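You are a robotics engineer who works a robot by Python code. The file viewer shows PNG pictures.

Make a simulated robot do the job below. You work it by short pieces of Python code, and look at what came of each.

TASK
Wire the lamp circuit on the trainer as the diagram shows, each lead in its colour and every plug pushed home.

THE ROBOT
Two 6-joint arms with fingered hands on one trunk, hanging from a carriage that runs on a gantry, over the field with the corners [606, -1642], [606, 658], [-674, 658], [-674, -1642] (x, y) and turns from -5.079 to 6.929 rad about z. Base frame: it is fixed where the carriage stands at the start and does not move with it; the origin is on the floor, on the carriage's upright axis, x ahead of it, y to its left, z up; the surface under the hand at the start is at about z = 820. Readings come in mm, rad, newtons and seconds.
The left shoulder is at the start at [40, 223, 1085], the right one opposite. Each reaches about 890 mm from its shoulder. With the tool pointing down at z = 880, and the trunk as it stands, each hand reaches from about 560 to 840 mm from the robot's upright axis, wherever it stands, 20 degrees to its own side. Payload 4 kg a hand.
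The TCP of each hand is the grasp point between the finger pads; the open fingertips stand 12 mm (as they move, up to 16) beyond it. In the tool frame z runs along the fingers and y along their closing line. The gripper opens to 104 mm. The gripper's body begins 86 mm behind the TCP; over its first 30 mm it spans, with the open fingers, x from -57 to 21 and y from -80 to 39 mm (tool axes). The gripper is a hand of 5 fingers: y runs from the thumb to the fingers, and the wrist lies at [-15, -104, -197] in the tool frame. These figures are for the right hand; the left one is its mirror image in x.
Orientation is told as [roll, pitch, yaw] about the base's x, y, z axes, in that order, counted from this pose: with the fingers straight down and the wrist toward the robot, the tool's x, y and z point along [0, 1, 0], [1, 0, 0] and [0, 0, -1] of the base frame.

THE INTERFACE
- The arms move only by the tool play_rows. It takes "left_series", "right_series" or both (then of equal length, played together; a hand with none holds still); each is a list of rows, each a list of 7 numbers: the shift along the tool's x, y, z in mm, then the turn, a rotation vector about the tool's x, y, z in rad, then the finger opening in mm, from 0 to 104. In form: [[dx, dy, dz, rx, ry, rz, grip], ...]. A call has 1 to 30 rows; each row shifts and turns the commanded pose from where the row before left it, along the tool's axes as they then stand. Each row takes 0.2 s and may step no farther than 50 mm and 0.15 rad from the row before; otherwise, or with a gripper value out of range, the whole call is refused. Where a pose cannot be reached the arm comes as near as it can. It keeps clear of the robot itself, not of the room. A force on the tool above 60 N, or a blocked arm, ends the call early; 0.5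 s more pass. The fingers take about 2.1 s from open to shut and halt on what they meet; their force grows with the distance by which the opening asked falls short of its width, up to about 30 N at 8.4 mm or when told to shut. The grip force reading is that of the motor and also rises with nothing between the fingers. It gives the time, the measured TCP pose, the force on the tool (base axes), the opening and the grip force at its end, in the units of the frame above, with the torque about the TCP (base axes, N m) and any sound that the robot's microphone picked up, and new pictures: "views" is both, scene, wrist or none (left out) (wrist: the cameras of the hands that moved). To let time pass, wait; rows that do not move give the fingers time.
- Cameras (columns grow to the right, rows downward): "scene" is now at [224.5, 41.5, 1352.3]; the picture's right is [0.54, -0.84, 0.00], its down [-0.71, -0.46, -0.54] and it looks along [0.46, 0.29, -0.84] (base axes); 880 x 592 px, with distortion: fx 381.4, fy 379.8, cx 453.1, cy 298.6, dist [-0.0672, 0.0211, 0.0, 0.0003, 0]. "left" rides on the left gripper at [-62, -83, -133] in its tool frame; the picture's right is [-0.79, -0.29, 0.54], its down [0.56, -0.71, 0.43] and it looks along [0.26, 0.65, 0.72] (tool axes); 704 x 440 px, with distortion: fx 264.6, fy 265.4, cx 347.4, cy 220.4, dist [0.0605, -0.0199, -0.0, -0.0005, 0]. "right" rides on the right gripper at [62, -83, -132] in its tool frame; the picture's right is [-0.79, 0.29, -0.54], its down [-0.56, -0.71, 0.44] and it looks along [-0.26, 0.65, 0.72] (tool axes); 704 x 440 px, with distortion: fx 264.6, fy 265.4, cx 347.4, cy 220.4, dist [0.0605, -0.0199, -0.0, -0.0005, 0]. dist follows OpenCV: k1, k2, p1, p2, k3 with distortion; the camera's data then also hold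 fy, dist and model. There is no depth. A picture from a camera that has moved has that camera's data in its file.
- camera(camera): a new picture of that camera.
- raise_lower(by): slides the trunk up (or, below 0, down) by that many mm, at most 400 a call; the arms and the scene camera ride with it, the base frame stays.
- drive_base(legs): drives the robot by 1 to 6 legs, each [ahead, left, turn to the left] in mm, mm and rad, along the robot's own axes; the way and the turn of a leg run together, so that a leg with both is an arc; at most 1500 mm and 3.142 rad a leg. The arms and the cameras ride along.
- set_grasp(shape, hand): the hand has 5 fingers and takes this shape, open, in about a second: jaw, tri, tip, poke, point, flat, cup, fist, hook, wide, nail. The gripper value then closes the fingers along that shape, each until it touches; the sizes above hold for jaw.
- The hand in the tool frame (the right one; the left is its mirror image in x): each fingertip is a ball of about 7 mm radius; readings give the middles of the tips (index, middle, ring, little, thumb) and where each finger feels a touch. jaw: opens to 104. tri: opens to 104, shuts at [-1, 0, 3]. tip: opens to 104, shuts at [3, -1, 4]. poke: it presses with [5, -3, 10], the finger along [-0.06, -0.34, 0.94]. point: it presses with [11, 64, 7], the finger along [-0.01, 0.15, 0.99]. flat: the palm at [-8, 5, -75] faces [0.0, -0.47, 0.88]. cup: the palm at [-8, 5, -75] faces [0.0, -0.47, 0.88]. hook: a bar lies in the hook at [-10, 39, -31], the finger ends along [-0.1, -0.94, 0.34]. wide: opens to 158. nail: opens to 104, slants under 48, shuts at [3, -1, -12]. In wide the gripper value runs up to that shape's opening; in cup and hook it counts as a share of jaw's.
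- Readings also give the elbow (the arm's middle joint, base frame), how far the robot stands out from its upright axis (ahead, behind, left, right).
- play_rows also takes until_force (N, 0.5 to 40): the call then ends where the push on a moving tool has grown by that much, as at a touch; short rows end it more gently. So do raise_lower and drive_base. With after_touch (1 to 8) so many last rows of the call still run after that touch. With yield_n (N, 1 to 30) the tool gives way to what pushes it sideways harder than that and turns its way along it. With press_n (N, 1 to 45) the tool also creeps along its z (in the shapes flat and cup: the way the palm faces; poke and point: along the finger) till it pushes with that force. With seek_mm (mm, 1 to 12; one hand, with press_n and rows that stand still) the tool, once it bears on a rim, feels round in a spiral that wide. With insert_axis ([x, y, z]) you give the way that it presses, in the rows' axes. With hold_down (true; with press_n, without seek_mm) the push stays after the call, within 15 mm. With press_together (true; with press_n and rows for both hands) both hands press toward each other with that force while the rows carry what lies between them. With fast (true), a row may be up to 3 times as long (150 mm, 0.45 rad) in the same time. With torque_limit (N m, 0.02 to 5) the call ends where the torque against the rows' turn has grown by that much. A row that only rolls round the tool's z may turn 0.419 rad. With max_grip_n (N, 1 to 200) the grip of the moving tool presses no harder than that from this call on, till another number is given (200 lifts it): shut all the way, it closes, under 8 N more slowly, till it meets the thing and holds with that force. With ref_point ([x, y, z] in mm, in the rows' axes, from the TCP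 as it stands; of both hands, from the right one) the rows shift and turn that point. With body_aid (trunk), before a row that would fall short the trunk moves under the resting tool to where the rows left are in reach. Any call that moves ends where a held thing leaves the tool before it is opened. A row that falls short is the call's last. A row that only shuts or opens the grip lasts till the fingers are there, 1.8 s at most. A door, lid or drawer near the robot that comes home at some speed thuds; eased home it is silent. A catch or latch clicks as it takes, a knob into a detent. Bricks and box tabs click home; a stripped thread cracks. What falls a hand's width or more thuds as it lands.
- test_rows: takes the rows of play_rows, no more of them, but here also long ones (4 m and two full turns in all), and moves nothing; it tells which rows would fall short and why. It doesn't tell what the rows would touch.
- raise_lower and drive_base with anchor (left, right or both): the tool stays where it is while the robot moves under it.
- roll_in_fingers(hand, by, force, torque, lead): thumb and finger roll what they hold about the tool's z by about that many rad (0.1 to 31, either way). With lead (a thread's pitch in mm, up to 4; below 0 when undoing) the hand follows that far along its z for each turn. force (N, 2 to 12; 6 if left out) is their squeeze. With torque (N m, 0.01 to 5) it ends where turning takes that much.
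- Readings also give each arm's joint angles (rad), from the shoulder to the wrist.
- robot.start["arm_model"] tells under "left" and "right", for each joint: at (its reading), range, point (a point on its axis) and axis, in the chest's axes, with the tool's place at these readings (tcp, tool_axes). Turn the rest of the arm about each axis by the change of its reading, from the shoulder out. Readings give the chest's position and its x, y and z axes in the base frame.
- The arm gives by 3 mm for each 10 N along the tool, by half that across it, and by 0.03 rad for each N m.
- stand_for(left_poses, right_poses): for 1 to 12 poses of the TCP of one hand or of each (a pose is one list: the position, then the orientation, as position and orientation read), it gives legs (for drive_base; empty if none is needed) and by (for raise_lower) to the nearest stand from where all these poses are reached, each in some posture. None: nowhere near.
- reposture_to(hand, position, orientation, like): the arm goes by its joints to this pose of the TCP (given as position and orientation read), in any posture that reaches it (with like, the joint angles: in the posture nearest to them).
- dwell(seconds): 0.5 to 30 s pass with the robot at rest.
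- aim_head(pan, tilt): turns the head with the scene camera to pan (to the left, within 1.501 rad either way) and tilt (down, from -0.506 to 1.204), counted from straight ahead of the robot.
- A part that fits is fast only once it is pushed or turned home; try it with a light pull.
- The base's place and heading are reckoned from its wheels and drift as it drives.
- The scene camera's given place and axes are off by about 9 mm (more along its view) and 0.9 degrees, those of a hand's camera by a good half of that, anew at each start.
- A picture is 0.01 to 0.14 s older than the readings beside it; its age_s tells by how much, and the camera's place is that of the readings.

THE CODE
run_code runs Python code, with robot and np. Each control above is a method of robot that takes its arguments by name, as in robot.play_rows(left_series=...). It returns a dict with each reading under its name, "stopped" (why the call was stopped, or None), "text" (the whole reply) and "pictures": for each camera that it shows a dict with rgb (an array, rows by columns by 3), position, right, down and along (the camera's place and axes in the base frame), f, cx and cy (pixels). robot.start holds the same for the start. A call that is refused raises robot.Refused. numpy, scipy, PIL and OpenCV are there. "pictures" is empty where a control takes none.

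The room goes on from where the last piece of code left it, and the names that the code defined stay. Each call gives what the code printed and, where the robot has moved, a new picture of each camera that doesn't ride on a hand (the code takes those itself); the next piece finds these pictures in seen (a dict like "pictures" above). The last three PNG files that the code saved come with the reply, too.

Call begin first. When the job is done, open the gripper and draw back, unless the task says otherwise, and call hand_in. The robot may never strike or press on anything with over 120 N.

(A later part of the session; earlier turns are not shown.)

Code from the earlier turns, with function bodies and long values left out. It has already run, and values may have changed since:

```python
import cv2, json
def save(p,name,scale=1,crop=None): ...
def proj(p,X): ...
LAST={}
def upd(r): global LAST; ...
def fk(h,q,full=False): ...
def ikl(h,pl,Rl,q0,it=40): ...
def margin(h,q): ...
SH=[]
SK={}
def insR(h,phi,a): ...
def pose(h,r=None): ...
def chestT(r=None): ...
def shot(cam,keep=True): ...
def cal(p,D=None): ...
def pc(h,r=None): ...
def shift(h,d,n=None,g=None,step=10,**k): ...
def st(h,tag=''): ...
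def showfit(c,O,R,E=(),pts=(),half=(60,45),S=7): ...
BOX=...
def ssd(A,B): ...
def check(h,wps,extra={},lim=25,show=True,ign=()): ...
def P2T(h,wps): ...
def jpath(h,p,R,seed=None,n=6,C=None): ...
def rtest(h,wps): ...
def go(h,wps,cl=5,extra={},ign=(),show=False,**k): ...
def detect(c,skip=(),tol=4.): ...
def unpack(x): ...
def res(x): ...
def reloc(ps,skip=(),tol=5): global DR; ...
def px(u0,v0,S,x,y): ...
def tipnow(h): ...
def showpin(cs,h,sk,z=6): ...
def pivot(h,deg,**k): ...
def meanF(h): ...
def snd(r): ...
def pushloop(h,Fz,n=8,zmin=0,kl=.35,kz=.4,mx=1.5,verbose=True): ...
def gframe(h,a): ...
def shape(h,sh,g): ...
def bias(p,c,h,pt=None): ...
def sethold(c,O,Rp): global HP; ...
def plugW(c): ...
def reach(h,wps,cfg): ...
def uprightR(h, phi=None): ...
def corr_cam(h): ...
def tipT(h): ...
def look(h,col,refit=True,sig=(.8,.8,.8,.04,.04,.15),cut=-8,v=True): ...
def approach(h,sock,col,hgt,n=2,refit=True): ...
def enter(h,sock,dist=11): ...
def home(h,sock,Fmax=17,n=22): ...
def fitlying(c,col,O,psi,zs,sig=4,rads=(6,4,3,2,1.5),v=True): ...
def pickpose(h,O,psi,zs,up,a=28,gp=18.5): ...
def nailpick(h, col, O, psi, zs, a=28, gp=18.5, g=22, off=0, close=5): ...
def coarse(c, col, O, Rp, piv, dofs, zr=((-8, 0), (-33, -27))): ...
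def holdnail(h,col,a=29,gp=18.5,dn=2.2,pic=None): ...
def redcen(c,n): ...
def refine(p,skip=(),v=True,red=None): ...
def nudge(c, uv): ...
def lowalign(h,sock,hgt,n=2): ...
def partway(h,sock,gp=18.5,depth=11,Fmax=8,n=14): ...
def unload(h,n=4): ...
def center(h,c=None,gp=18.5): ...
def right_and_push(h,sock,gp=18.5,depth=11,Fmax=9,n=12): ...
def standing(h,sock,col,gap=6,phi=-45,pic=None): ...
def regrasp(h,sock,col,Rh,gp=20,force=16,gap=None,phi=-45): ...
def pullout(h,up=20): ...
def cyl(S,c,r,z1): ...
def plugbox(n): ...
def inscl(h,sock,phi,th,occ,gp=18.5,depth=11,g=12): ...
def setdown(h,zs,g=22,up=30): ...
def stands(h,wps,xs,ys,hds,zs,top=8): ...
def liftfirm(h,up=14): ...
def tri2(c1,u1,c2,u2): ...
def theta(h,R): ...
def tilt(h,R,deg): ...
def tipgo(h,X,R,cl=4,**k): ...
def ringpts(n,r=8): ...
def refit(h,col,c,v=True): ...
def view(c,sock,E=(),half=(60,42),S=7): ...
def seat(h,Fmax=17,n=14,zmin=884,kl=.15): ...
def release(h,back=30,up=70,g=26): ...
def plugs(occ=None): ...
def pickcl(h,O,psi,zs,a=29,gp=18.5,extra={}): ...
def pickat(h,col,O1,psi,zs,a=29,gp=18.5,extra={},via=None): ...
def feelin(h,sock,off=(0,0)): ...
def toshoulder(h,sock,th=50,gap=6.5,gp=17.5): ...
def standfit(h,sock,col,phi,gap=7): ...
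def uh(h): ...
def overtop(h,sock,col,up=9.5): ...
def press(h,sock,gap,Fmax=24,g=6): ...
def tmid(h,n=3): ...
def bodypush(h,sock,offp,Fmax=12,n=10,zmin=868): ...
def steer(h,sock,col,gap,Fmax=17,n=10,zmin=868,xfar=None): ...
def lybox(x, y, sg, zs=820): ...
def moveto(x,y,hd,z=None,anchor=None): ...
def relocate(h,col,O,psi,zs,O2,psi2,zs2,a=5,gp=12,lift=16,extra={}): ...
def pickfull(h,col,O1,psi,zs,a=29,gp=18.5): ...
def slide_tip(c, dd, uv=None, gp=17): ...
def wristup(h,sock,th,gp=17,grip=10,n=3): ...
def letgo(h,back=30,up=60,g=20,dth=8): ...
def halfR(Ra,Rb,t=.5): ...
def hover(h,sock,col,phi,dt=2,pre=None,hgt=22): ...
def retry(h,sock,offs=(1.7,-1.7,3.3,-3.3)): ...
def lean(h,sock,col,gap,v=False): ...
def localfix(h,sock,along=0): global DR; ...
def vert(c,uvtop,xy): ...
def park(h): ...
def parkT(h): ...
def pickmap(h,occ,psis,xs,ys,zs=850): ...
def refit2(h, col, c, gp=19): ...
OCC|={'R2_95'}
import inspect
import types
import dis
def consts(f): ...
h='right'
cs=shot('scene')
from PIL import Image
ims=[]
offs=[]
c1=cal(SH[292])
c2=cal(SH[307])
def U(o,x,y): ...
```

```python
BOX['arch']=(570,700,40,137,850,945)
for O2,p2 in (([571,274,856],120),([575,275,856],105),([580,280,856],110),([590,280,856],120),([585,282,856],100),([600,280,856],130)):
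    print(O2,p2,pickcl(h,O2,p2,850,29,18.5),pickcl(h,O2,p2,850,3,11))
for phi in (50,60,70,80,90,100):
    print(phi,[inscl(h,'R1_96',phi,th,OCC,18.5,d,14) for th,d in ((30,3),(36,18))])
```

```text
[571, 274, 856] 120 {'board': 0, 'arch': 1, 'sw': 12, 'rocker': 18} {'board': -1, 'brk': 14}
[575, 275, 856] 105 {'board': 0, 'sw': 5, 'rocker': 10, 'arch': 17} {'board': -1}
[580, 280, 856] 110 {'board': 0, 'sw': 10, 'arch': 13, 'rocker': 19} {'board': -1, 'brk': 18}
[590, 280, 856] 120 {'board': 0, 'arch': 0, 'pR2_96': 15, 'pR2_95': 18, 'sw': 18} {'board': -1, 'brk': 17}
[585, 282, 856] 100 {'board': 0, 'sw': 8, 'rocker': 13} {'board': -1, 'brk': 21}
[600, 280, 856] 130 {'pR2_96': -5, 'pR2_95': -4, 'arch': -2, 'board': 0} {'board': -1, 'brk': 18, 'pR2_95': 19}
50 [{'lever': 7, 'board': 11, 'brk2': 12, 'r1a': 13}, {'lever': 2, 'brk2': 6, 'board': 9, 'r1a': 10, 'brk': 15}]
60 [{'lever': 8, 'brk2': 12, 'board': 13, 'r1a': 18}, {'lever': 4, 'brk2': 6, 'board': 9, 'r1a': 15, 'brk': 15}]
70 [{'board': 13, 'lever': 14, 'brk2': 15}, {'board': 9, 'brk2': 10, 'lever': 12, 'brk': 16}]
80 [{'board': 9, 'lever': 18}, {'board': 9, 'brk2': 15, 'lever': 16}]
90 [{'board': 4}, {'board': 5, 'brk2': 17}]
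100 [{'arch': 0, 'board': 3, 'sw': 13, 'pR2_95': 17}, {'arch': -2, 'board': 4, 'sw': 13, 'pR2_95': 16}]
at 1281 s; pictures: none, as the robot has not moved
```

```python
W=[]
for O,ps,a,gp in (([568,245,856],92,2,10),([578,278,856],110,2,10),([578,278,856],110,29,18.5)):
    for up in (0,60):
        W.append(pickpose(h,np.array(O,float),ps,850,up,a,gp))
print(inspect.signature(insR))
Wi=[]
for th,z in ((30,850+18+18.5+22),(30,850+18+18.5),(38,850+18.5),(46,850+50)):
    Wi.append((np.r_[SK['R1_96'][:2],z],insR(h,78,th)))
print(chestT())
print(reach(h,W+Wi,(-144,555,11,1215)))
stands(h,W+Wi,np.arange(-150,200,50),np.arange(100,660,60),[0,10,20,30,40,50],[1150,1215,1280])
```

```text
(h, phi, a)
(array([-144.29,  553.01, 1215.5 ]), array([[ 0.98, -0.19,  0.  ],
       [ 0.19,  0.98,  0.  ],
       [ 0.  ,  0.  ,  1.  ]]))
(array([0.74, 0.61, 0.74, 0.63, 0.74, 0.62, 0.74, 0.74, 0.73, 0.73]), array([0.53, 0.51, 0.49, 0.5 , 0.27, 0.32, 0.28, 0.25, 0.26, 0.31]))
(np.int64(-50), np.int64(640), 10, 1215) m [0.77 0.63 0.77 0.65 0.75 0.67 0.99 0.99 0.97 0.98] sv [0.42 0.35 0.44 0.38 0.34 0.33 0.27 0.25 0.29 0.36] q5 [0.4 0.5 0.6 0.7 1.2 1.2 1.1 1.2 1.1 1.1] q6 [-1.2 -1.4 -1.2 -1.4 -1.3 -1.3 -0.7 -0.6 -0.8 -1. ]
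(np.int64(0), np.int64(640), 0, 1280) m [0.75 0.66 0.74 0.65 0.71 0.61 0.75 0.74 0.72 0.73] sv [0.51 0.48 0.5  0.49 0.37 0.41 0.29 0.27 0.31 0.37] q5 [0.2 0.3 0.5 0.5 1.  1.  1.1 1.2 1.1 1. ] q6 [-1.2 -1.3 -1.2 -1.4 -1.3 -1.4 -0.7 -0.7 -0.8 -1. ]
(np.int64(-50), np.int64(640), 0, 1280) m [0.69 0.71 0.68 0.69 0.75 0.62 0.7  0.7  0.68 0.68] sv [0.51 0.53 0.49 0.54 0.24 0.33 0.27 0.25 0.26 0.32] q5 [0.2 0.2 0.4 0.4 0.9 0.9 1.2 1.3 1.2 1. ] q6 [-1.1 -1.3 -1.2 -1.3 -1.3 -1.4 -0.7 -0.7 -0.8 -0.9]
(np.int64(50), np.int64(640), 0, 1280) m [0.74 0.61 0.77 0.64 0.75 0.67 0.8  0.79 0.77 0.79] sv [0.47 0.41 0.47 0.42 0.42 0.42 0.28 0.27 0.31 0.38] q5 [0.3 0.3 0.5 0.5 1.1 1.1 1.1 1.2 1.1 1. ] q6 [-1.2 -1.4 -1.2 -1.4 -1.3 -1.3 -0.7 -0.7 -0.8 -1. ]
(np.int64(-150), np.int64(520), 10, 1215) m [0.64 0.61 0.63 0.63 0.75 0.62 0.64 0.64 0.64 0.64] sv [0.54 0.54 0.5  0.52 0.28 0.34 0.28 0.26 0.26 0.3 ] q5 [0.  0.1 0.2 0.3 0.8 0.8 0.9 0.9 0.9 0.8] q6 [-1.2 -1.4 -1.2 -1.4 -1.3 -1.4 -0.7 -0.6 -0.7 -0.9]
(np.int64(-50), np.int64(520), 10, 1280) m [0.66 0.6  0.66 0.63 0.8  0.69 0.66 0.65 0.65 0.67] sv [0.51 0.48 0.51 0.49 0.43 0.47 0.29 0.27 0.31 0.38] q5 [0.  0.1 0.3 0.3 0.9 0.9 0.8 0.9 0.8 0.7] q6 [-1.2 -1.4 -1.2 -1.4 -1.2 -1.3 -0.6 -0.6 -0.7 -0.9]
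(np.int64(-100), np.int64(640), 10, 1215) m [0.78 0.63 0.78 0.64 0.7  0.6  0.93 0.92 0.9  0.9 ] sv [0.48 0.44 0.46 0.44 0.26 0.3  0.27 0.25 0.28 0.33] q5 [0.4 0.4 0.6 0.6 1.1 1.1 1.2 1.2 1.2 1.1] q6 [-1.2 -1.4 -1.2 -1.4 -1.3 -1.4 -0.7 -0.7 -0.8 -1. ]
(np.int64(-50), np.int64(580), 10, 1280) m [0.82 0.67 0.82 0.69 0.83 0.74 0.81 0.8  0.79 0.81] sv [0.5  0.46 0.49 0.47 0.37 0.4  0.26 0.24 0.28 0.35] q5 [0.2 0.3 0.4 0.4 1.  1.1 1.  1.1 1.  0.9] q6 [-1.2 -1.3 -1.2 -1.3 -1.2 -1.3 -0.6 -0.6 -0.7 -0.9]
at 1281 s; pictures: none, as the robot has not moved
```

```python
O1,psi,im=pickat(h,'b',[568,245,856],92,850,a=2,gp=11)
print(O1,psi,pickcl(h,O1,psi,850,2,11))
Image.fromarray(im).save('f.png')
```

```text
lying plug face [567.89 242.18 854.36] psi 92.0 69
[567.89 242.18 854.36] 91.98399657902549 {'board': -1, 'rocker': 8, 'sw': 10}
at 1284 s; pictures: scene, f.png
```

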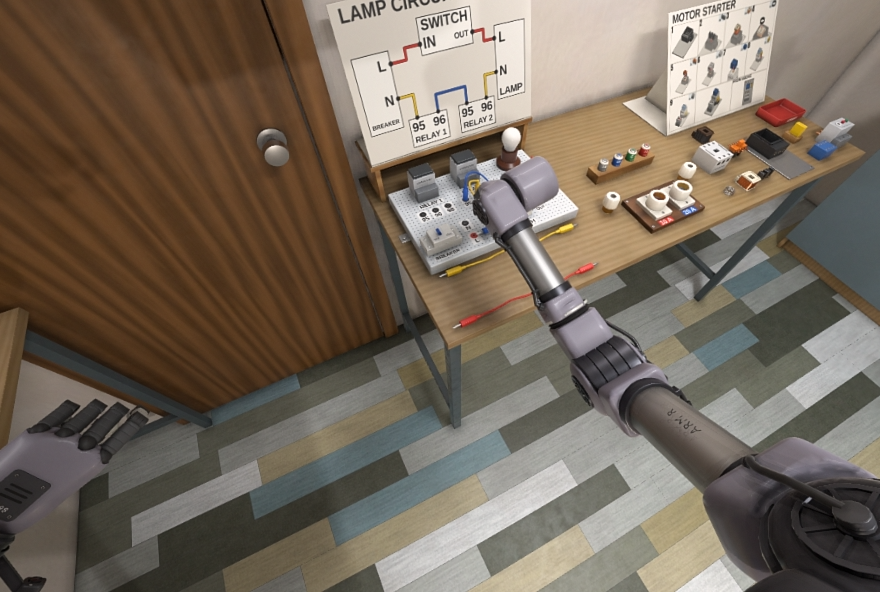

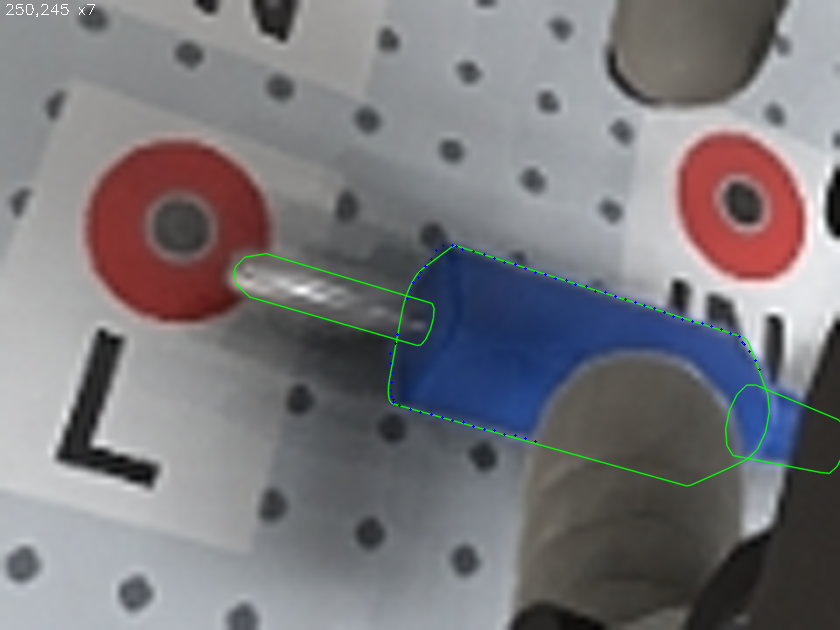

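```python
relocate(h,'b',[568,243.5,856],92,850,[578,278,856],110,850,a=2,gp=11)
c=shot(h); save(c,'r.png',scale=1.6)
```

```text
lying plug face [567.35 242.96 856.  ] psi 92.2 72
lying plug face [567.33 242.87 856.  ] psi 92.0 72
down pc [569.35 231.63 856.83] F [-0.2  0.1  0.2] g 22.1 0.1 tips [[588.7, 231.8, 857.1], [550.6, 231.0, 856.7]] touch [(4, [552.1, 232.2, 849.0])] stopped in row 11 (right hand): the force on the tool changed by as much as was asked; the commanded pose now lies on the row's line, as far along as the tool got 
closed pc [568.03 231.83 857.53] F [-0.77  0.04  3.38] g 8.1 5.0 tips [[578.3, 233.3, 857.6], [553.8, 230.9, 858.7]] touch [(0, [573.7, 231.6, 857.3]), (4, [558.3, 231.6, 854.1])]  
lifted pc [566.95 232.44 871.93] F [-0.11 -0.02 -0.44] g 6.3 11.8 tips [[577.2, 233.9, 872.0], [554.9, 229.7, 871.8]] touch [(0, [572.4, 232.6, 872.2]), (4, [560.4, 230.6, 870.9])]  
down pc [583.27 267.83 857.29] F [ 0.4 -0.5 -0.1] g 5.5 11.9 tips [[591.7, 271.8, 856.1], [572.6, 263.7, 858.5]] touch [(0, [588.8, 269.7, 857.4]), (4, [576.3, 265.3, 857.0])] stopped in row 16 (right hand): the force on the tool changed by as much as was asked; the commanded pose now lies on the row's line, as far along as the tool got 
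open pc [583.17 267.83 857.19] F [0.05 0.14 0.82] g 25.5 0.1 tips [[600.2, 274.2, 857.0], [562.7, 262.9, 857.1]] touch [(4, [563.2, 262.9, 850.2])]
at 1306 s; pictures: scene, r.png
```

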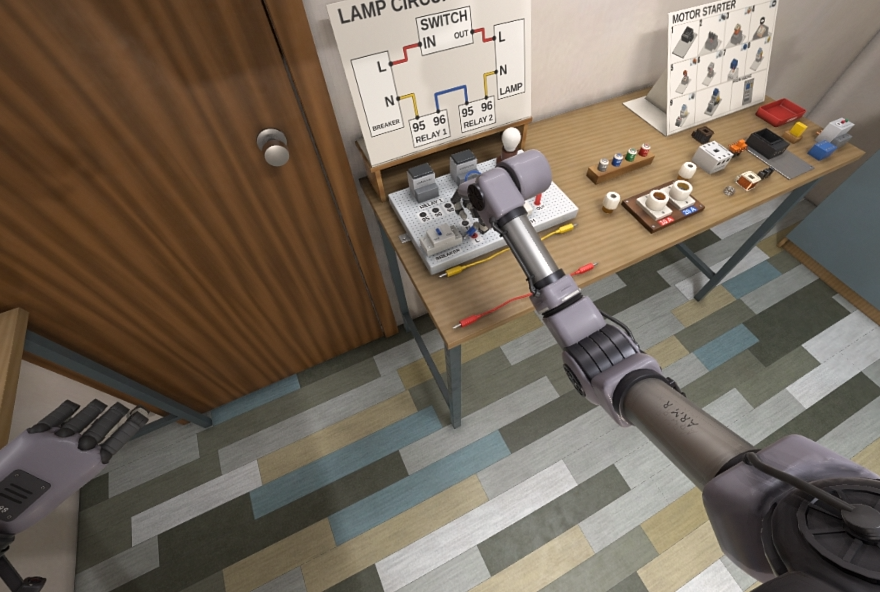

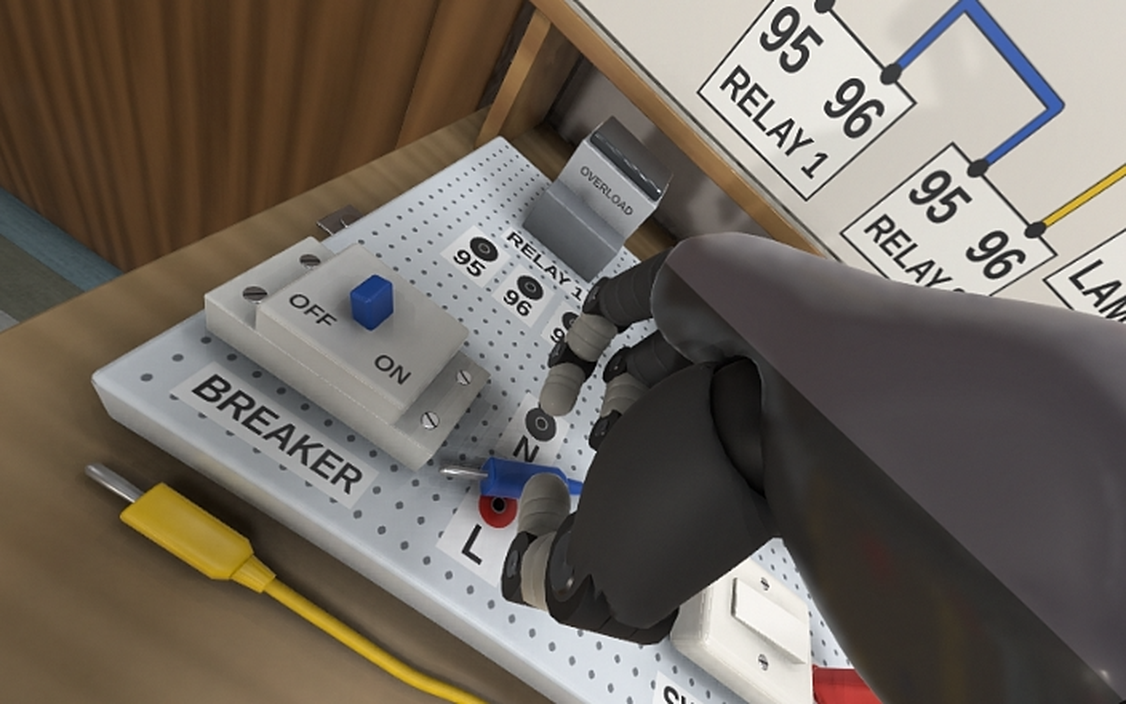

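```python
O1,psi,im=pickat(h,'b',[579,278,856],110,850,a=29,gp=18.5)
print(O1,psi,pickcl(h,O1,psi,850,29,18.5))
c=shot(h); save(c,'r.png',scale=1.6)
Image.fromarray(im).save('f.png')
```

```text
lying plug face [575.84 278.31 856.  ] psi 118.3 68
[575.84 278.31 856.  ] 118.2870121847565 {'board': 0, 'arch': 5, 'sw': 15, 'rocker': 20, 'brk': 22}
at 1308 s; pictures: scene, r.png, f.png
```

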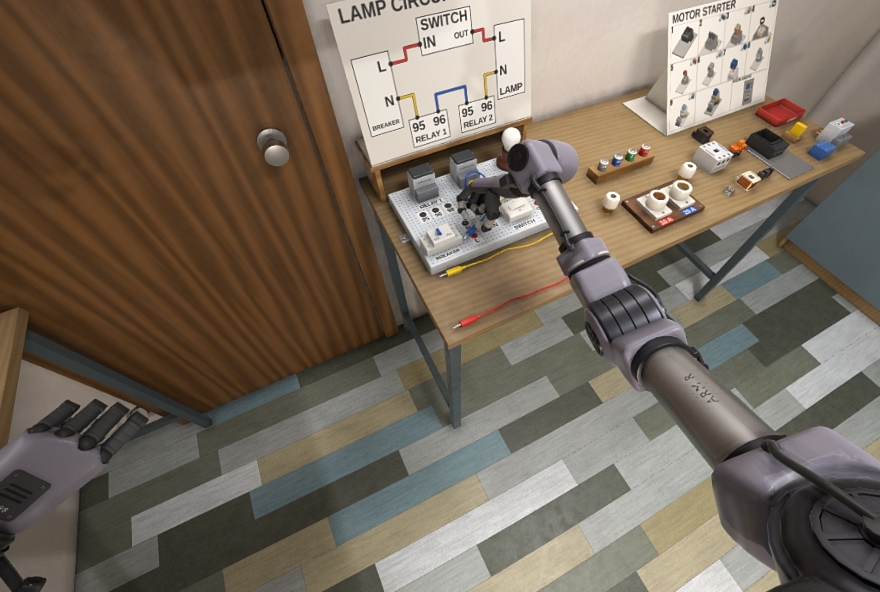

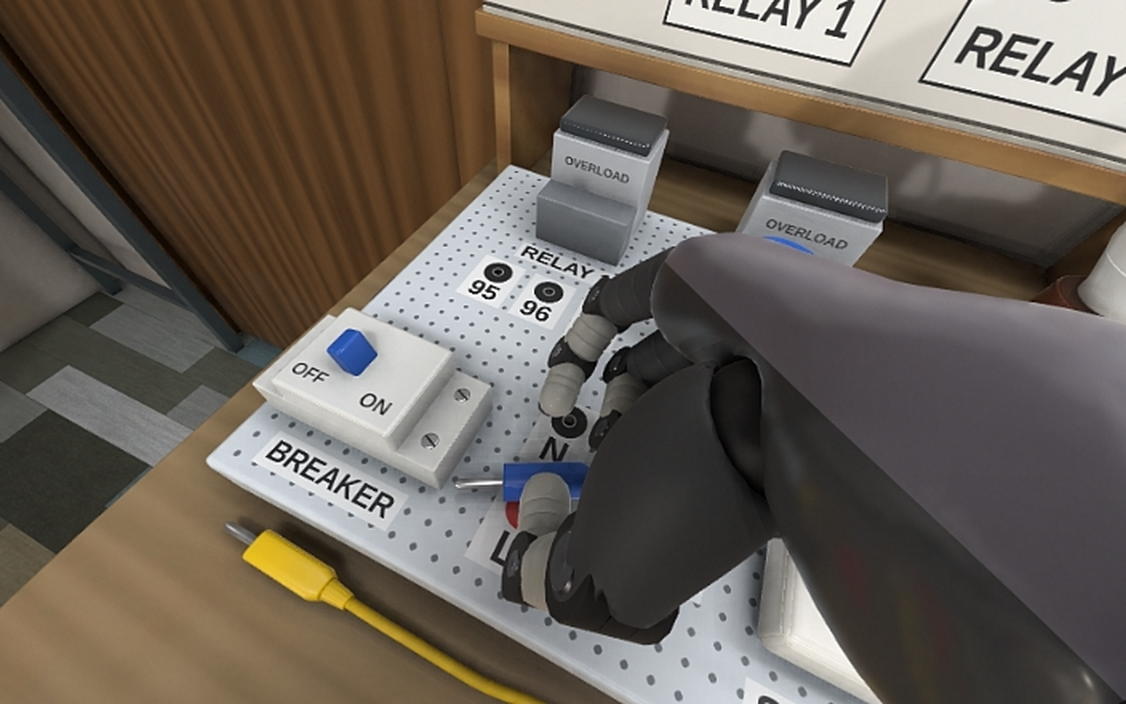

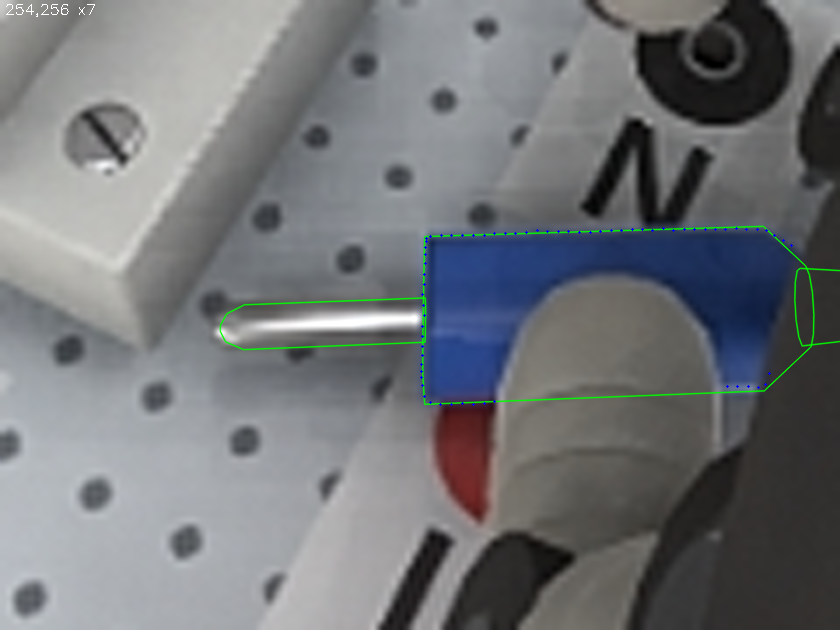

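```python
pickfull(h,'b',O1,psi,850,a=29,gp=19)
HP0=HP
print(HP)
```

```text
lying plug face [575.82 278.39 856.  ] psi 118.3 69
down pc [585.8  261.31 859.07] F [ 0.  -0.1  1.3] g 23.2 0.0 tips [[601.7, 270.2, 858.9], [570.2, 252.5, 859.0]] touch [(4, [574.8, 254.3, 850.7])] stopped in row 11 (right hand): the force on the tool changed by as much as was asked; the commanded pose now lies on the row's line, as far along as the tool got 
closed pc [586.42 262.39 858.66] F [-0.96  0.23  2.75] g 8.1 4.9 tips [[594.5, 267.7, 859.6], [574.8, 256.3, 860.1]] touch [(0, [589.4, 265.2, 860.0]), (4, [580.7, 258.6, 856.0])]  
lifted pc [585.62 261.49 870.26] F [-0.2  0.7  0.2] g 7.6 3.0 tips [[593.7, 266.8, 871.2], [575.4, 254.8, 869.8]] touch [(0, [589.6, 263.4, 870.3]), (4, [580.0, 257.7, 870.7])]  
firm pc [585.32 261.59 870.06] F [ 0.   -0.12 -0.11] g 4.9 13.4 tips [[591.9, 267.0, 870.8], [575.1, 252.9, 867.9]] touch [(0, [589.8, 264.4, 869.4]), (4, [578.7, 256.4, 869.4])]  
fit d [-0.69 -0.   -0.03] [ 0.08  1.17 -8.41] sd [0.1  0.15 0.09] [0.63 0.29 1.61] n [100] med 0.13
[575.23 276.88 867.87] [-0.57  0.82  0.01] gp 18.3
(array([-18.15,  33.9 , 146.44]), array([[-0.02, -0.09, -1.  ],
       [-0.88,  0.47, -0.02],
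       [ 0.47,  0.88, -0.09]]))
at 1320 s; pictures: scene, a.png
```

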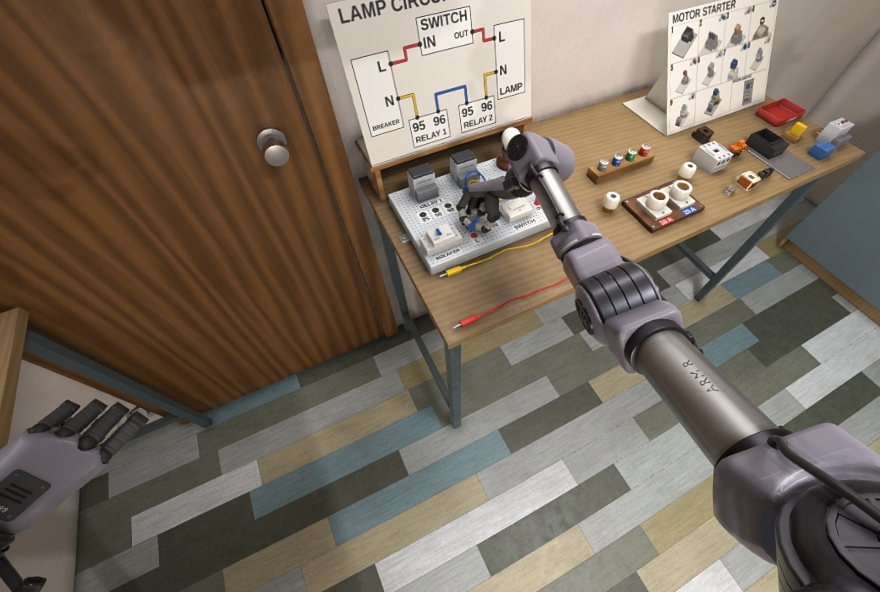

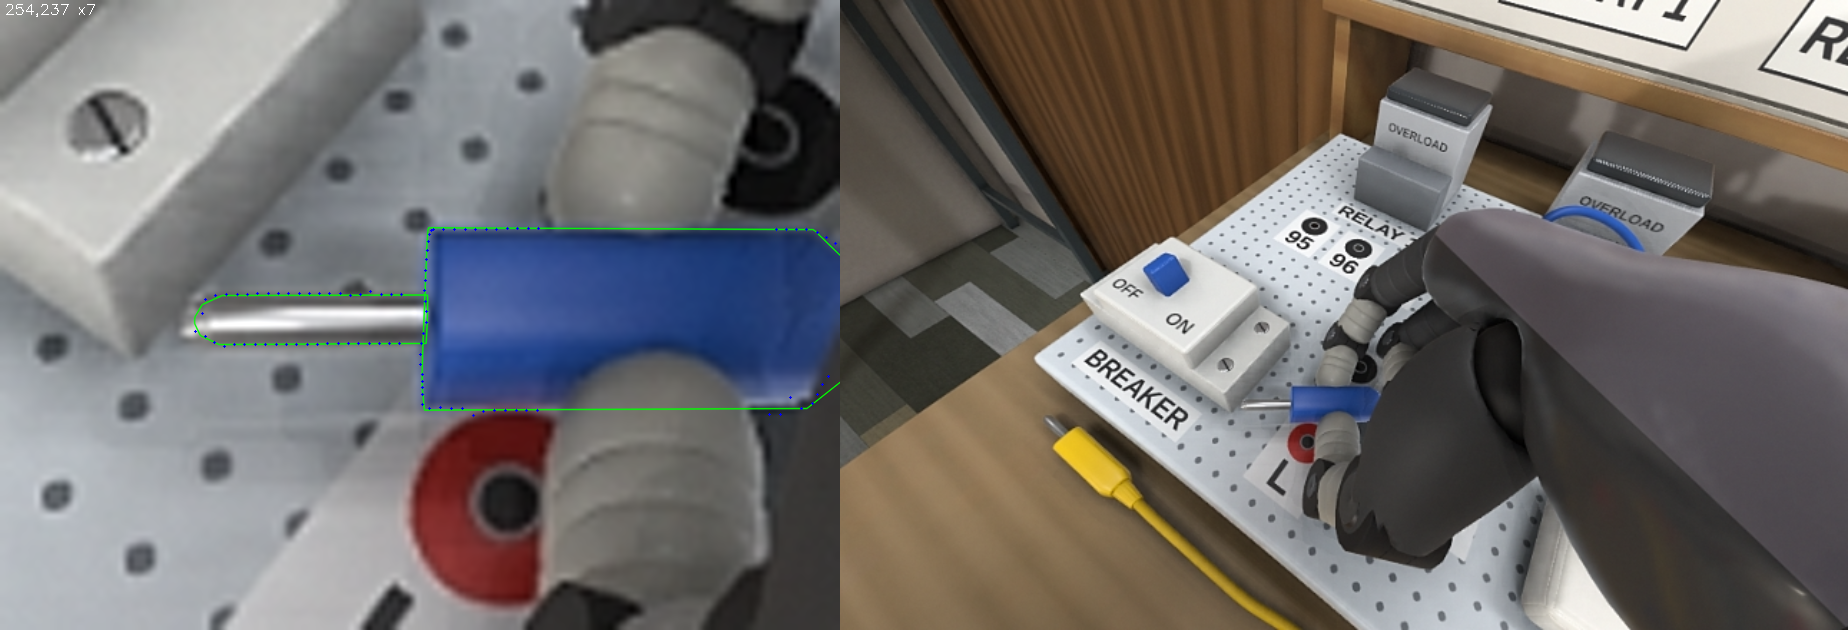

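```python
R0=pose(h)[1]; Ru=tilt(h,uprightR(h,78),2)
print(theta(h,Ru))
p0=pc(h)
wp=[(p0+[0,0,45],R0),(np.array([625,280,960.]),halfR(R0,Ru,.5)),(np.array([668,300,950.]),Ru)]
print(check(h,P2T(h,wp),extra=plugs()))
go(h,P2T(h,wp),cl=5,extra=plugs(),step=15,astep=.08)
upd(robot.dwell(seconds=.5)); st(h)
c=shot(h); c=refine(c,OCC) or c
cs=shot('scene')
save(c,'r.png',scale=1.6); save(cs,'s.png',scale=4,crop=(380,130,600,290))
```

```text
30.250145904712063
BAD m0.36 e0.424 sv0.04 [ 0.9  0.5  0.8  0.9 -1.4 -0.2] {'arch': -42, 'board': -3, 'rocker': 8, 'sw': 8, 'pR2_96': 12, 'pOUT': 17, 'pR2_95': 18, 'brk': 24}
ok  m0.60 e0.000 sv0.26 [ 0.7  0.4  1.3  0.8 -1.2 -0.6] {}
ok  m0.80 e0.000 sv0.29 [ 0.6  0.4  1.3  1.  -0.7 -1.6] {}
(np.False_, np.float64(-42.15961103952009))
BAD m0.36 e0.424 sv0.04 [ 0.9  0.5  0.8  0.9 -1.4 -0.2] {'arch': -42, 'board': -3, 'rocker': 8, 'sw': 8, 'pR2_96': 12, 'pOUT': 17, 'pR2_95': 18, 'brk': 24}
BAD m0.36 e0.424 sv0.04 [ 0.9  0.5  0.8  0.9 -1.4 -0.2] {'arch': -42, 'board': -3, 'rocker': 8, 'sw': 8, 'pR2_96': 12, 'pOUT': 17, 'pR2_95': 18, 'brk': 24}
ok  m0.60 e0.000 sv0.26 [ 0.7  0.4  1.3  0.8 -1.2 -0.6] {}
ok  m0.80 e0.000 sv0.29 [ 0.6  0.4  1.3  1.  -0.7 -1.6] {}
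Traceback (most recent call last):
  File "code208", line 6, in <module>
    go(h,P2T(h,wp),cl=5,extra=plugs(),step=15,astep=.08)
    ~~^^^^^^^^^^^^^^^^^^^^^^^^^^^^^^^^^^^^^^^^^^^^^^^^^^
  File "code45", line 13, in go
    check(h,wps,extra,ign=ign);raise RuntimeError('path not ok')
                               ^^^^^^^^^^^^^^^^^^^^^^^^^^^^^^^^^
RuntimeError: path not ok
at 1320 s; pictures: none, as the robot has not moved
```

```python
print(np.round(LAST['right_joints'] if 'right_joints' in LAST else 0,2), [k for k in LAST.keys() if 'right' in k])
print(chestT())
for d,t in (([0,0,20],0),([0,0,45],0),([-5,0,30],.1),([-5,0,45],.2),([0,5,50],.25)):
    print(d,t); check(h,P2T(h,[(p0+d,halfR(R0,Ru,t))]),extra=plugs())
```

```text
0 ['right_position', 'right_orientation', 'right_contact_force', 'right_mean force', 'right_ft_torque', 'right_grip_width', 'right_finger_force', 'right_shape', 'right_fingertips', 'right_touch', 'right_joint angles', 'right_elbow']
(array([-144.29,  553.01, 1215.5 ]), array([[ 0.98, -0.19,  0.  ],
       [ 0.19,  0.98,  0.  ],
       [ 0.  ,  0.  ,  1.  ]]))
[0, 0, 20] 0
BAD m0.00 e0.453 sv0.01 [ 1.4  0.5  0.   0.8 -1.1 -0.6] {'arch': -47, 'board': -8, 'rocker': 3, 'sw': 5, 'pR2_96': 12, 'pOUT': 13, 'pR2_95': 18, 'table': 22, 'brk': 23}
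[0, 0, 45] 0
BAD m0.36 e0.424 sv0.04 [ 0.9  0.5  0.8  0.9 -1.4 -0.2] {'arch': -42, 'board': -3, 'rocker': 8, 'sw': 8, 'pR2_96': 12, 'pOUT': 17, 'pR2_95': 18, 'brk': 24}
[-5, 0, 30] 0.1
BAD m0.00 e1.533 sv0.12 [ 1.7  0.5  0.   0.7 -1.  -0.9] {'arch': -47, 'board': -6, 'rocker': 4, 'sw': 7, 'pR2_96': 12, 'pOUT': 13, 'pR2_95': 19, 'brk': 23, 'table': 24}
[-5, 0, 45] 0.2
BAD m0.00 e1.842 sv0.00 [ 1.9  0.5  0.   0.7 -1.  -1. ] {'arch': -46, 'board': -4, 'rocker': 6, 'sw': 9, 'pR2_96': 12, 'pOUT': 14, 'pR2_95': 19, 'brk': 23}
[0, 5, 50] 0.25
BAD m0.34 e0.444 sv0.01 [ 0.7  0.5  1.2  0.9 -1.3 -0.3] {'arch': -47, 'board': -4, 'rocker': 6, 'sw': 9, 'pR2_96': 10, 'pOUT': 13, 'pR2_95': 18, 'brk': 22}
at 1320 s; pictures: none, as the robot has not moved
```

```python
q=np.array(LAST['right_joint angles']);print(q,LAST['right_elbow'],margin(h,q))
print([ (j['range']) for j in robot.start['arm_model']['right']['joints']] if 'joints' in robot.start['arm_model']['right'] else robot.start['arm_model']['right'].keys())
print(pose(h)); print(LAST['right_position'])
p,R=pose(h)
r=robot.test_rows(right_series=[list(R.T@np.array([0,0,45.]))+[0,0,0,0]]);print(r['text'])
C=chestT(); pl=C[1].T@(p-C[0]); Rl=C[1].T@R
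print(ikl(h,pl,Rl,q))
print(fk(h,q), pl)
```

```text
[ 0.9   0.47  0.    0.78  0.92 -1.35 -0.25] [222.1, 242.8, 1048.6] 0.6601300000000001
dict_keys(['at', 'range', 'point', 'axis', 'slides', 'tcp', 'tool_axes'])
(array([584.82, 264.2 , 857.2 ]), array([[-0.27,  0.85, -0.46],
       [ 0.46,  0.53,  0.71],
       [ 0.85, -0.02, -0.53]]))
[584.0, 265.9, 857.2]
every row is in reach
right fingertips at the last pose, as now bent (base frame): [[588.0, 290.0, 910.0], [592.0, 253.0, 944.0], [595.0, 235.0, 942.0], [596.0, 219.0, 938.0], [571.0, 277.0, 909.0]]
(array([ 0.83,  0.54,  0.  ,  0.78,  1.46, -1.67, -0.3 ]), np.float64(0.5262315744336207))
(array([ 658.82, -421.64, -358.77]), array([[-0.04,  0.99, -0.11],
       [ 0.88,  0.09,  0.47],
       [ 0.48, -0.08, -0.87]])) [ 659.81 -423.85 -358.3 ]
at 1320 s; pictures: scene
```

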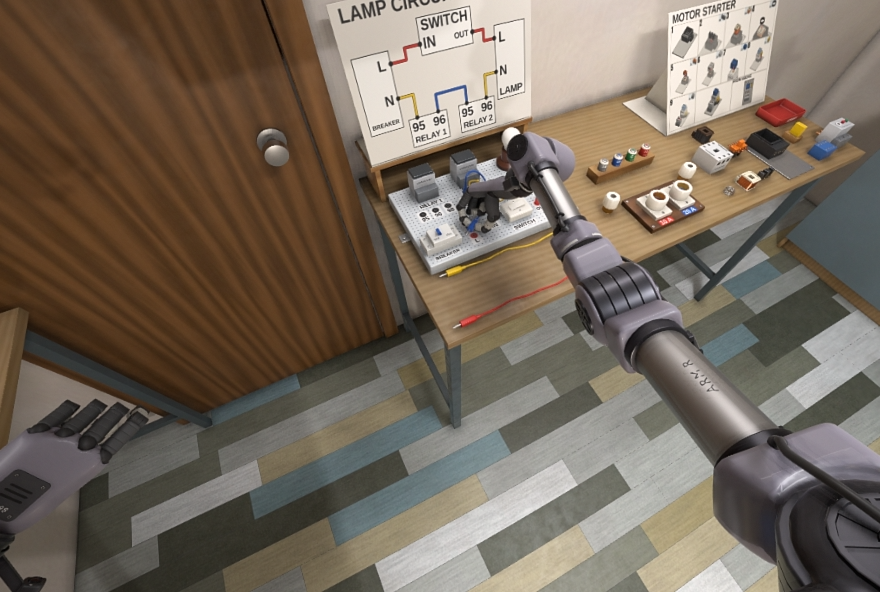

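```python
shift(h,[-5,0,14],step=7); shift(h,[-12,0,26],step=10); st(h); print(LAST['right_joint angles'])
R0=pose(h)[1]
wp=[(np.array([610,280,960.]),halfR(R0,Ru,.5)),(np.array([668,300,950.]),Ru)]
go(h,P2T(h,wp),cl=5,extra=plugs(),step=15,astep=.08,show=True)
upd(robot.dwell(seconds=.5)); st(h)
c=shot(h); cr=refine(c,OCC)
cs=shot('scene')
save(c,'r.png',scale=1.6); save(cs,'s.png',scale=4,crop=(380,130,600,290))
```

```text
pc [568.68 279.01 898.54] F [0.3 0.8 0.1] g 4.7 13.5 tips [[575.0, 284.8, 900.1], [560.2, 269.8, 894.6]] touch [(0, [571.3, 282.1, 899.1]), (4, [563.7, 273.5, 897.2])]  
[0.761, 0.483, 0.0, 1.119, 0.927, -1.443, -0.047]
BAD m0.00 e0.779 sv0.09 [ 0.9  0.5  1.1  1.1 -1.3 -0.8] {'arch': -82, 'rocker': -20, 'pOUT': -19, 'sw': -17, 'pLL': -5, 'pLN': -4, 'board': -4, 'pR2_95': 5, 'pR2_96': 14, 'brk': 22, 'brk2': 23}
ok  m0.74 e0.000 sv0.29 [ 0.6  0.4  1.3  1.  -0.7 -1.6] {}
BAD m0.00 e0.779 sv0.09 [ 0.9  0.5  1.1  1.1 -1.3 -0.8] {'arch': -82, 'rocker': -20, 'pOUT': -19, 'sw': -17, 'pLL': -5, 'pLN': -4, 'board': -4, 'pR2_95': 5, 'pR2_96': 14, 'brk': 22, 'brk2': 23}
ok  m0.74 e0.000 sv0.29 [ 0.6  0.4  1.3  1.  -0.7 -1.6] {}
Traceback (most recent call last):
  File "code211", line 4, in <module>
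    go(h,P2T(h,wp),cl=5,extra=plugs(),step=15,astep=.08,show=True)
    ~~^^^^^^^^^^^^^^^^^^^^^^^^^^^^^^^^^^^^^^^^^^^^^^^^^^^^^^^^^^^^
  File "code45", line 13, in go
    check(h,wps,extra,ign=ign);raise RuntimeError('path not ok')
                               ^^^^^^^^^^^^^^^^^^^^^^^^^^^^^^^^^
RuntimeError: path not ok
at 1322 s; pictures: scene
```

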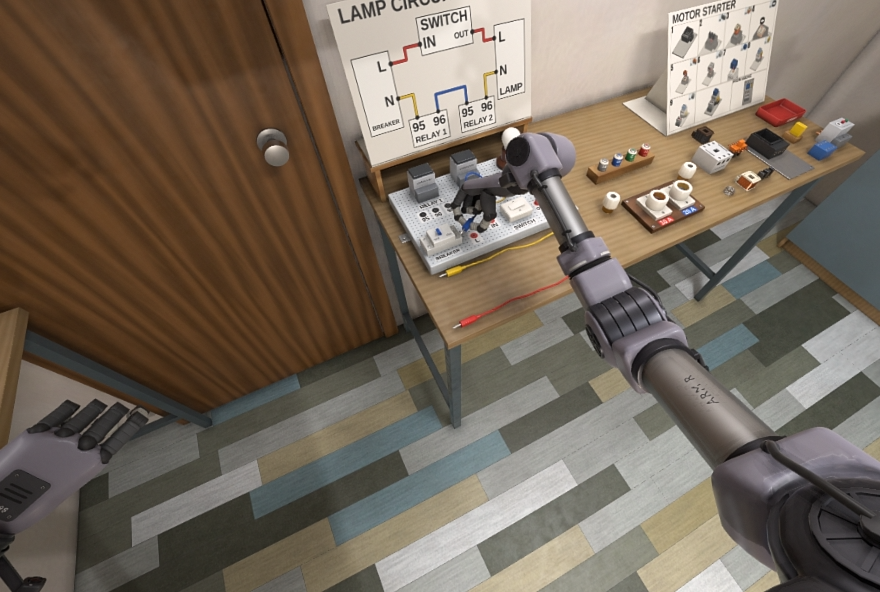

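```python
def _globs(code,acc):
    for ins in dis.get_instructions(code):
        if ins.opname in('LOAD_GLOBAL','STORE_GLOBAL'): acc.add(ins.argval)
    for k_ in code.co_consts:
        if isinstance(k_,types.CodeType): _globs(k_,acc)
import builtins
_use={}
for k_,v_ in list(globals().items()):
    if isinstance(v_,types.FunctionType) and v_.__globals__ is globals():
        acc=set(); _globs(v_.__code__,acc)
        for n_ in acc:
            if hasattr(builtins,n_): continue
            g_=globals().get(n_)
            if isinstance(g_,(types.FunctionType,types.ModuleType)): continue
            _use.setdefault(n_,[]).append(k_)
for n_,l_ in sorted(_use.items()): print(n_,type(globals().get(n_)).__name__,l_[:8])
```

```text
AM dict ['fk', 'ik']
ANG ndarray ['detect']
BODY ndarray ['overlay']
BOX dict ['findobs', 'check', 'checkdrive', 'inscl', 'pickcl', 'pickmap']
CAL dict ['cal', 'corr_cam']
CAMT dict ['camuv', 'findobs', 'corr_cam']
CS ndarray ['detect']
DIM dict ['model', 'fitdims']
DR list ['pose', 'shot', 'chestT', 'reloc', 'localfix']
GF dict ['gframe']
GR dict ['play', 'goto', 'shift', 'bodyS', 'check', 'rtest', 'pivot', 'pickat']
HELD dict ['tipnow', 'showpin']
HP tuple ['sethold', 'plugW', 'uprightR']
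HP0 tuple ['refit2']
JI list ['ik', 'fkJ', 'ikl', 'margin', 'pathok', 'ikb', 'findobs', 'check']
LAST dict ['upd', 'pose', 'ik', 'shot', 'chestT', 'pathok', 'tipsW', 'tW']
OBv list ['res']
OCC set ['lean', 'look', 'approach', 'lowalign', 'standing', 'regrasp', 'plugs', 'hover']
PARKS dict ['parkT']
PC dict ['pc', 'gopc', 'pathpc', 'P2T', 'pivot', 'shape', 'holdnail', 'inscl']
PCS dict ['shape', 'inscl']
PIN ndarray ['overlay']
PRE dict ['fkJ', 'ikl', 'margin', 'allik', 'ikb']
QN dict ['best']
R0 ndarray ['Rof', 'oof']
RELIEF ndarray ['overlay']
Rot type ['Rof', 'oof', 'mkrows', 'fk', 'ik', 'Rx', 'Ry', 'Rz']
SH list ['shot', 'T']
SHP dict ['gframe', 'bodyS', 'check', 'shape', 'inscl', 'pickmap']
SK dict ['res', 'detect', 'fitcam', 'reloc', 'lean', 'refine', 'showpin', 'approach']
V list ['res']
cams list ['unpack']
names list ['detect']
rng Generator ['allik']
robot Robot ['play', 'goto', 'shot', 'drive', 'rtest', 'meanF', 'shape', 'approach']
xs list ['rmap']
ys list ['rmap']
at 1322 s; pictures: none, as the robot has not moved
```

```python
R0=np.array([[0,1,0],[1,0,0],[0,0,-1.]])
q=np.array(LAST['right_joint angles']);p,R=pose(h);C=chestT()
print(np.round(C[1].T@R,2),fk(h,q),C[1].T@(p-C[0]))
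st(h)
Ra=pose(h)[1]; Ru=tilt(h,uprightR(h,78),2); print(theta(h,Ru))
wp=[(np.array([610,280,960.]),halfR(Ra,Ru,.5)),(np.array([668,300,950.]),Ru)]
print(check(h,P2T(h,wp),extra=plugs()))
c=shot(h); save(c,'r.png',scale=1.6)
```

```text
[[-0.03  0.99 -0.11]
 [ 0.88  0.08  0.47]
 [ 0.48 -0.08 -0.87]] (array([ 644.01, -397.08, -326.08]), array([[-0.03,  0.99, -0.11],
       [ 0.88,  0.08,  0.47],
       [ 0.48, -0.08, -0.87]])) [ 644.69 -397.89 -326.8 ]
 pc [565.58 284.15 901.46] F [0.3 0.8 0.1] g 4.7 13.5 tips [[573.1, 288.6, 901.5], [555.3, 276.1, 900.4]] touch [(0, [568.8, 286.5, 901.1]), (4, [559.4, 279.8, 901.7])]  
30.25014590471202
ok  m0.59 e0.000 sv0.35 [ 0.7  0.5  1.4  0.8 -1.2 -0.6] {}
ok  m0.80 e0.000 sv0.29 [ 0.6  0.4  1.3  1.  -0.7 -1.6] {}
(np.True_, np.float64(26.380979374500996))
at 1322 s; pictures: r.png
```

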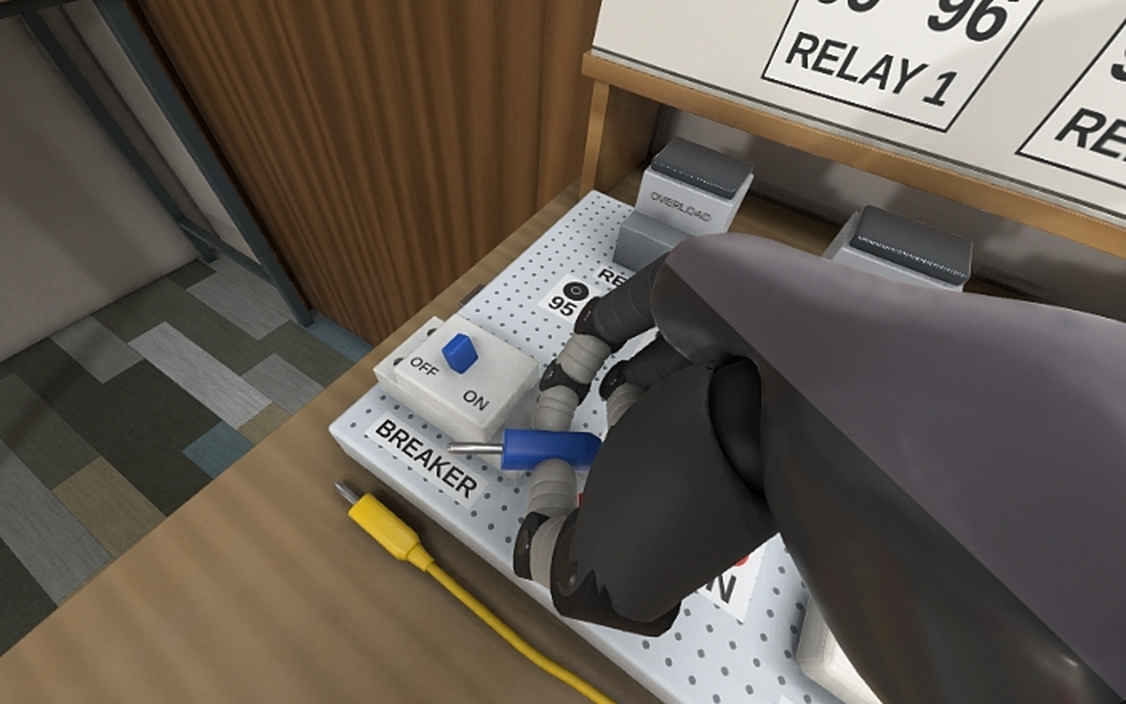

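```python
go(h,P2T(h,wp),cl=5,extra=plugs(),step=15,astep=.08)
upd(robot.dwell(seconds=.5)); st(h)
c=shot(h); cr=refine(c,OCC)
cs=shot('scene')
save(c,'r.png',scale=1.6); save(cs,'s.png',scale=4,crop=(380,130,600,290))
print(type(cr))
```

```text
pc [668.02 299.32 949.84] F [-0.04  0.13 -0.29] g 5.0 14.1 tips [[669.7, 307.8, 950.6], [665.8, 287.2, 949.7]] touch [(0, [668.9, 303.5, 950.3]), (4, [666.3, 292.2, 950.1])]  
right 3 sockets; shift [-0.62 -0.56  0.03] [ 0.7 -1.   1.1] err 0.08
<class 'dict'>
at 1328 s; pictures: scene, r.png, s.png
```

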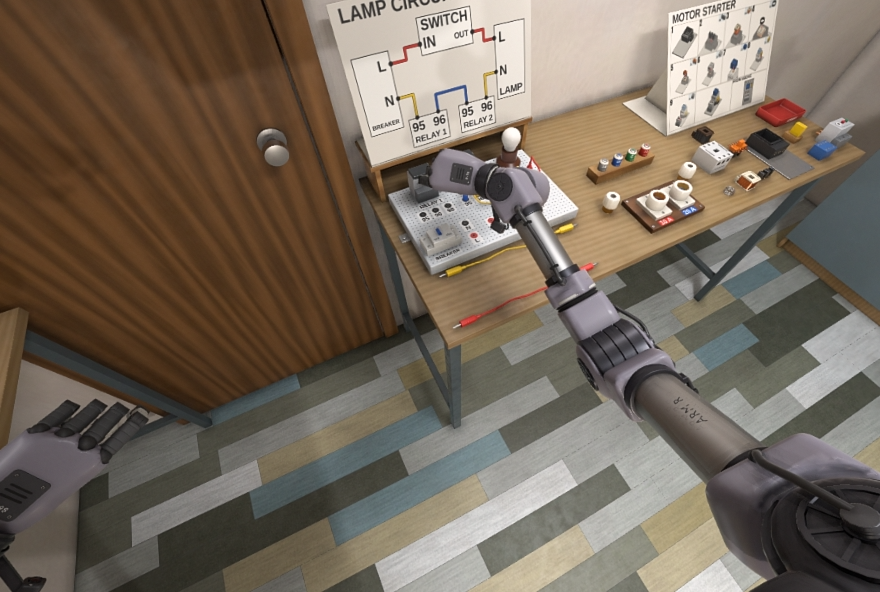

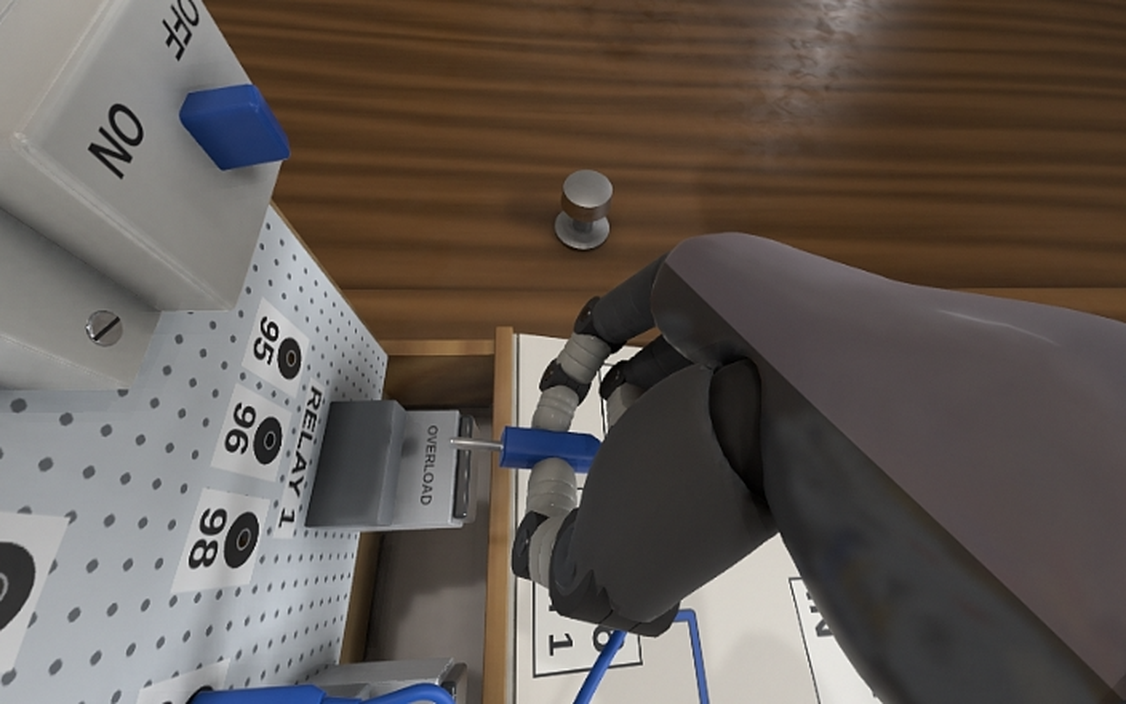

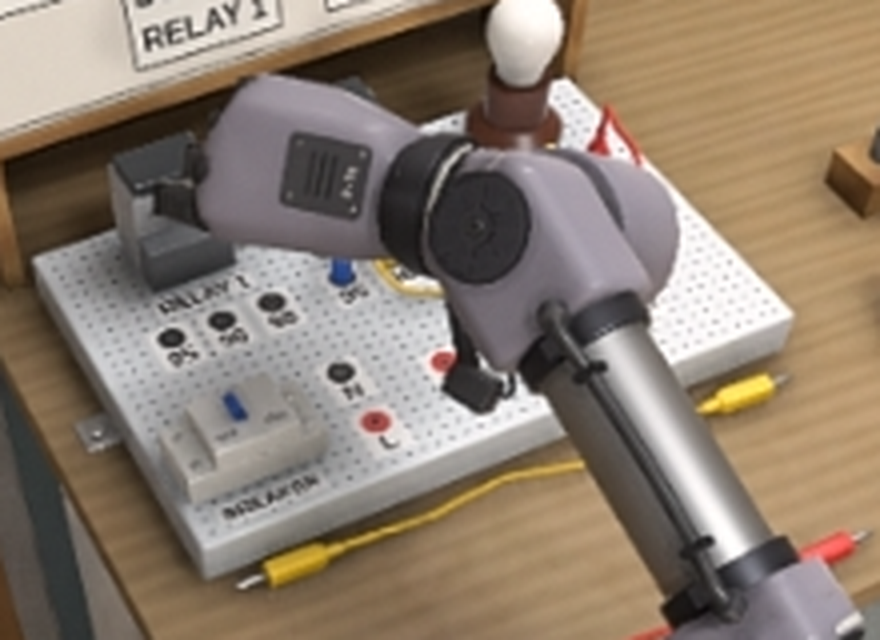

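```python
c=cr
out=refit2(h,'b',c,18.3)
O_,Rp_=plugW(c)[:2]
Image.fromarray(showfit(c,O_,Rp_)).save('f.png')
print(O_,Rp_[:,2], theta(h,uprightR(h,78)))
```

```text
fit d [ 0.33 -0.    0.42] [ -0.78  -0.57 -29.13] sd [0.09 0.05 0.11] [1.54 0.72 1.12] n [93] med 0.14
pivot since pick -10.1 (minus: toward the hand)
[667.61 300.44 934.23] [-0.21  0.07 -0.98] 18.298466282155637
at 1328 s; pictures: f.png
```

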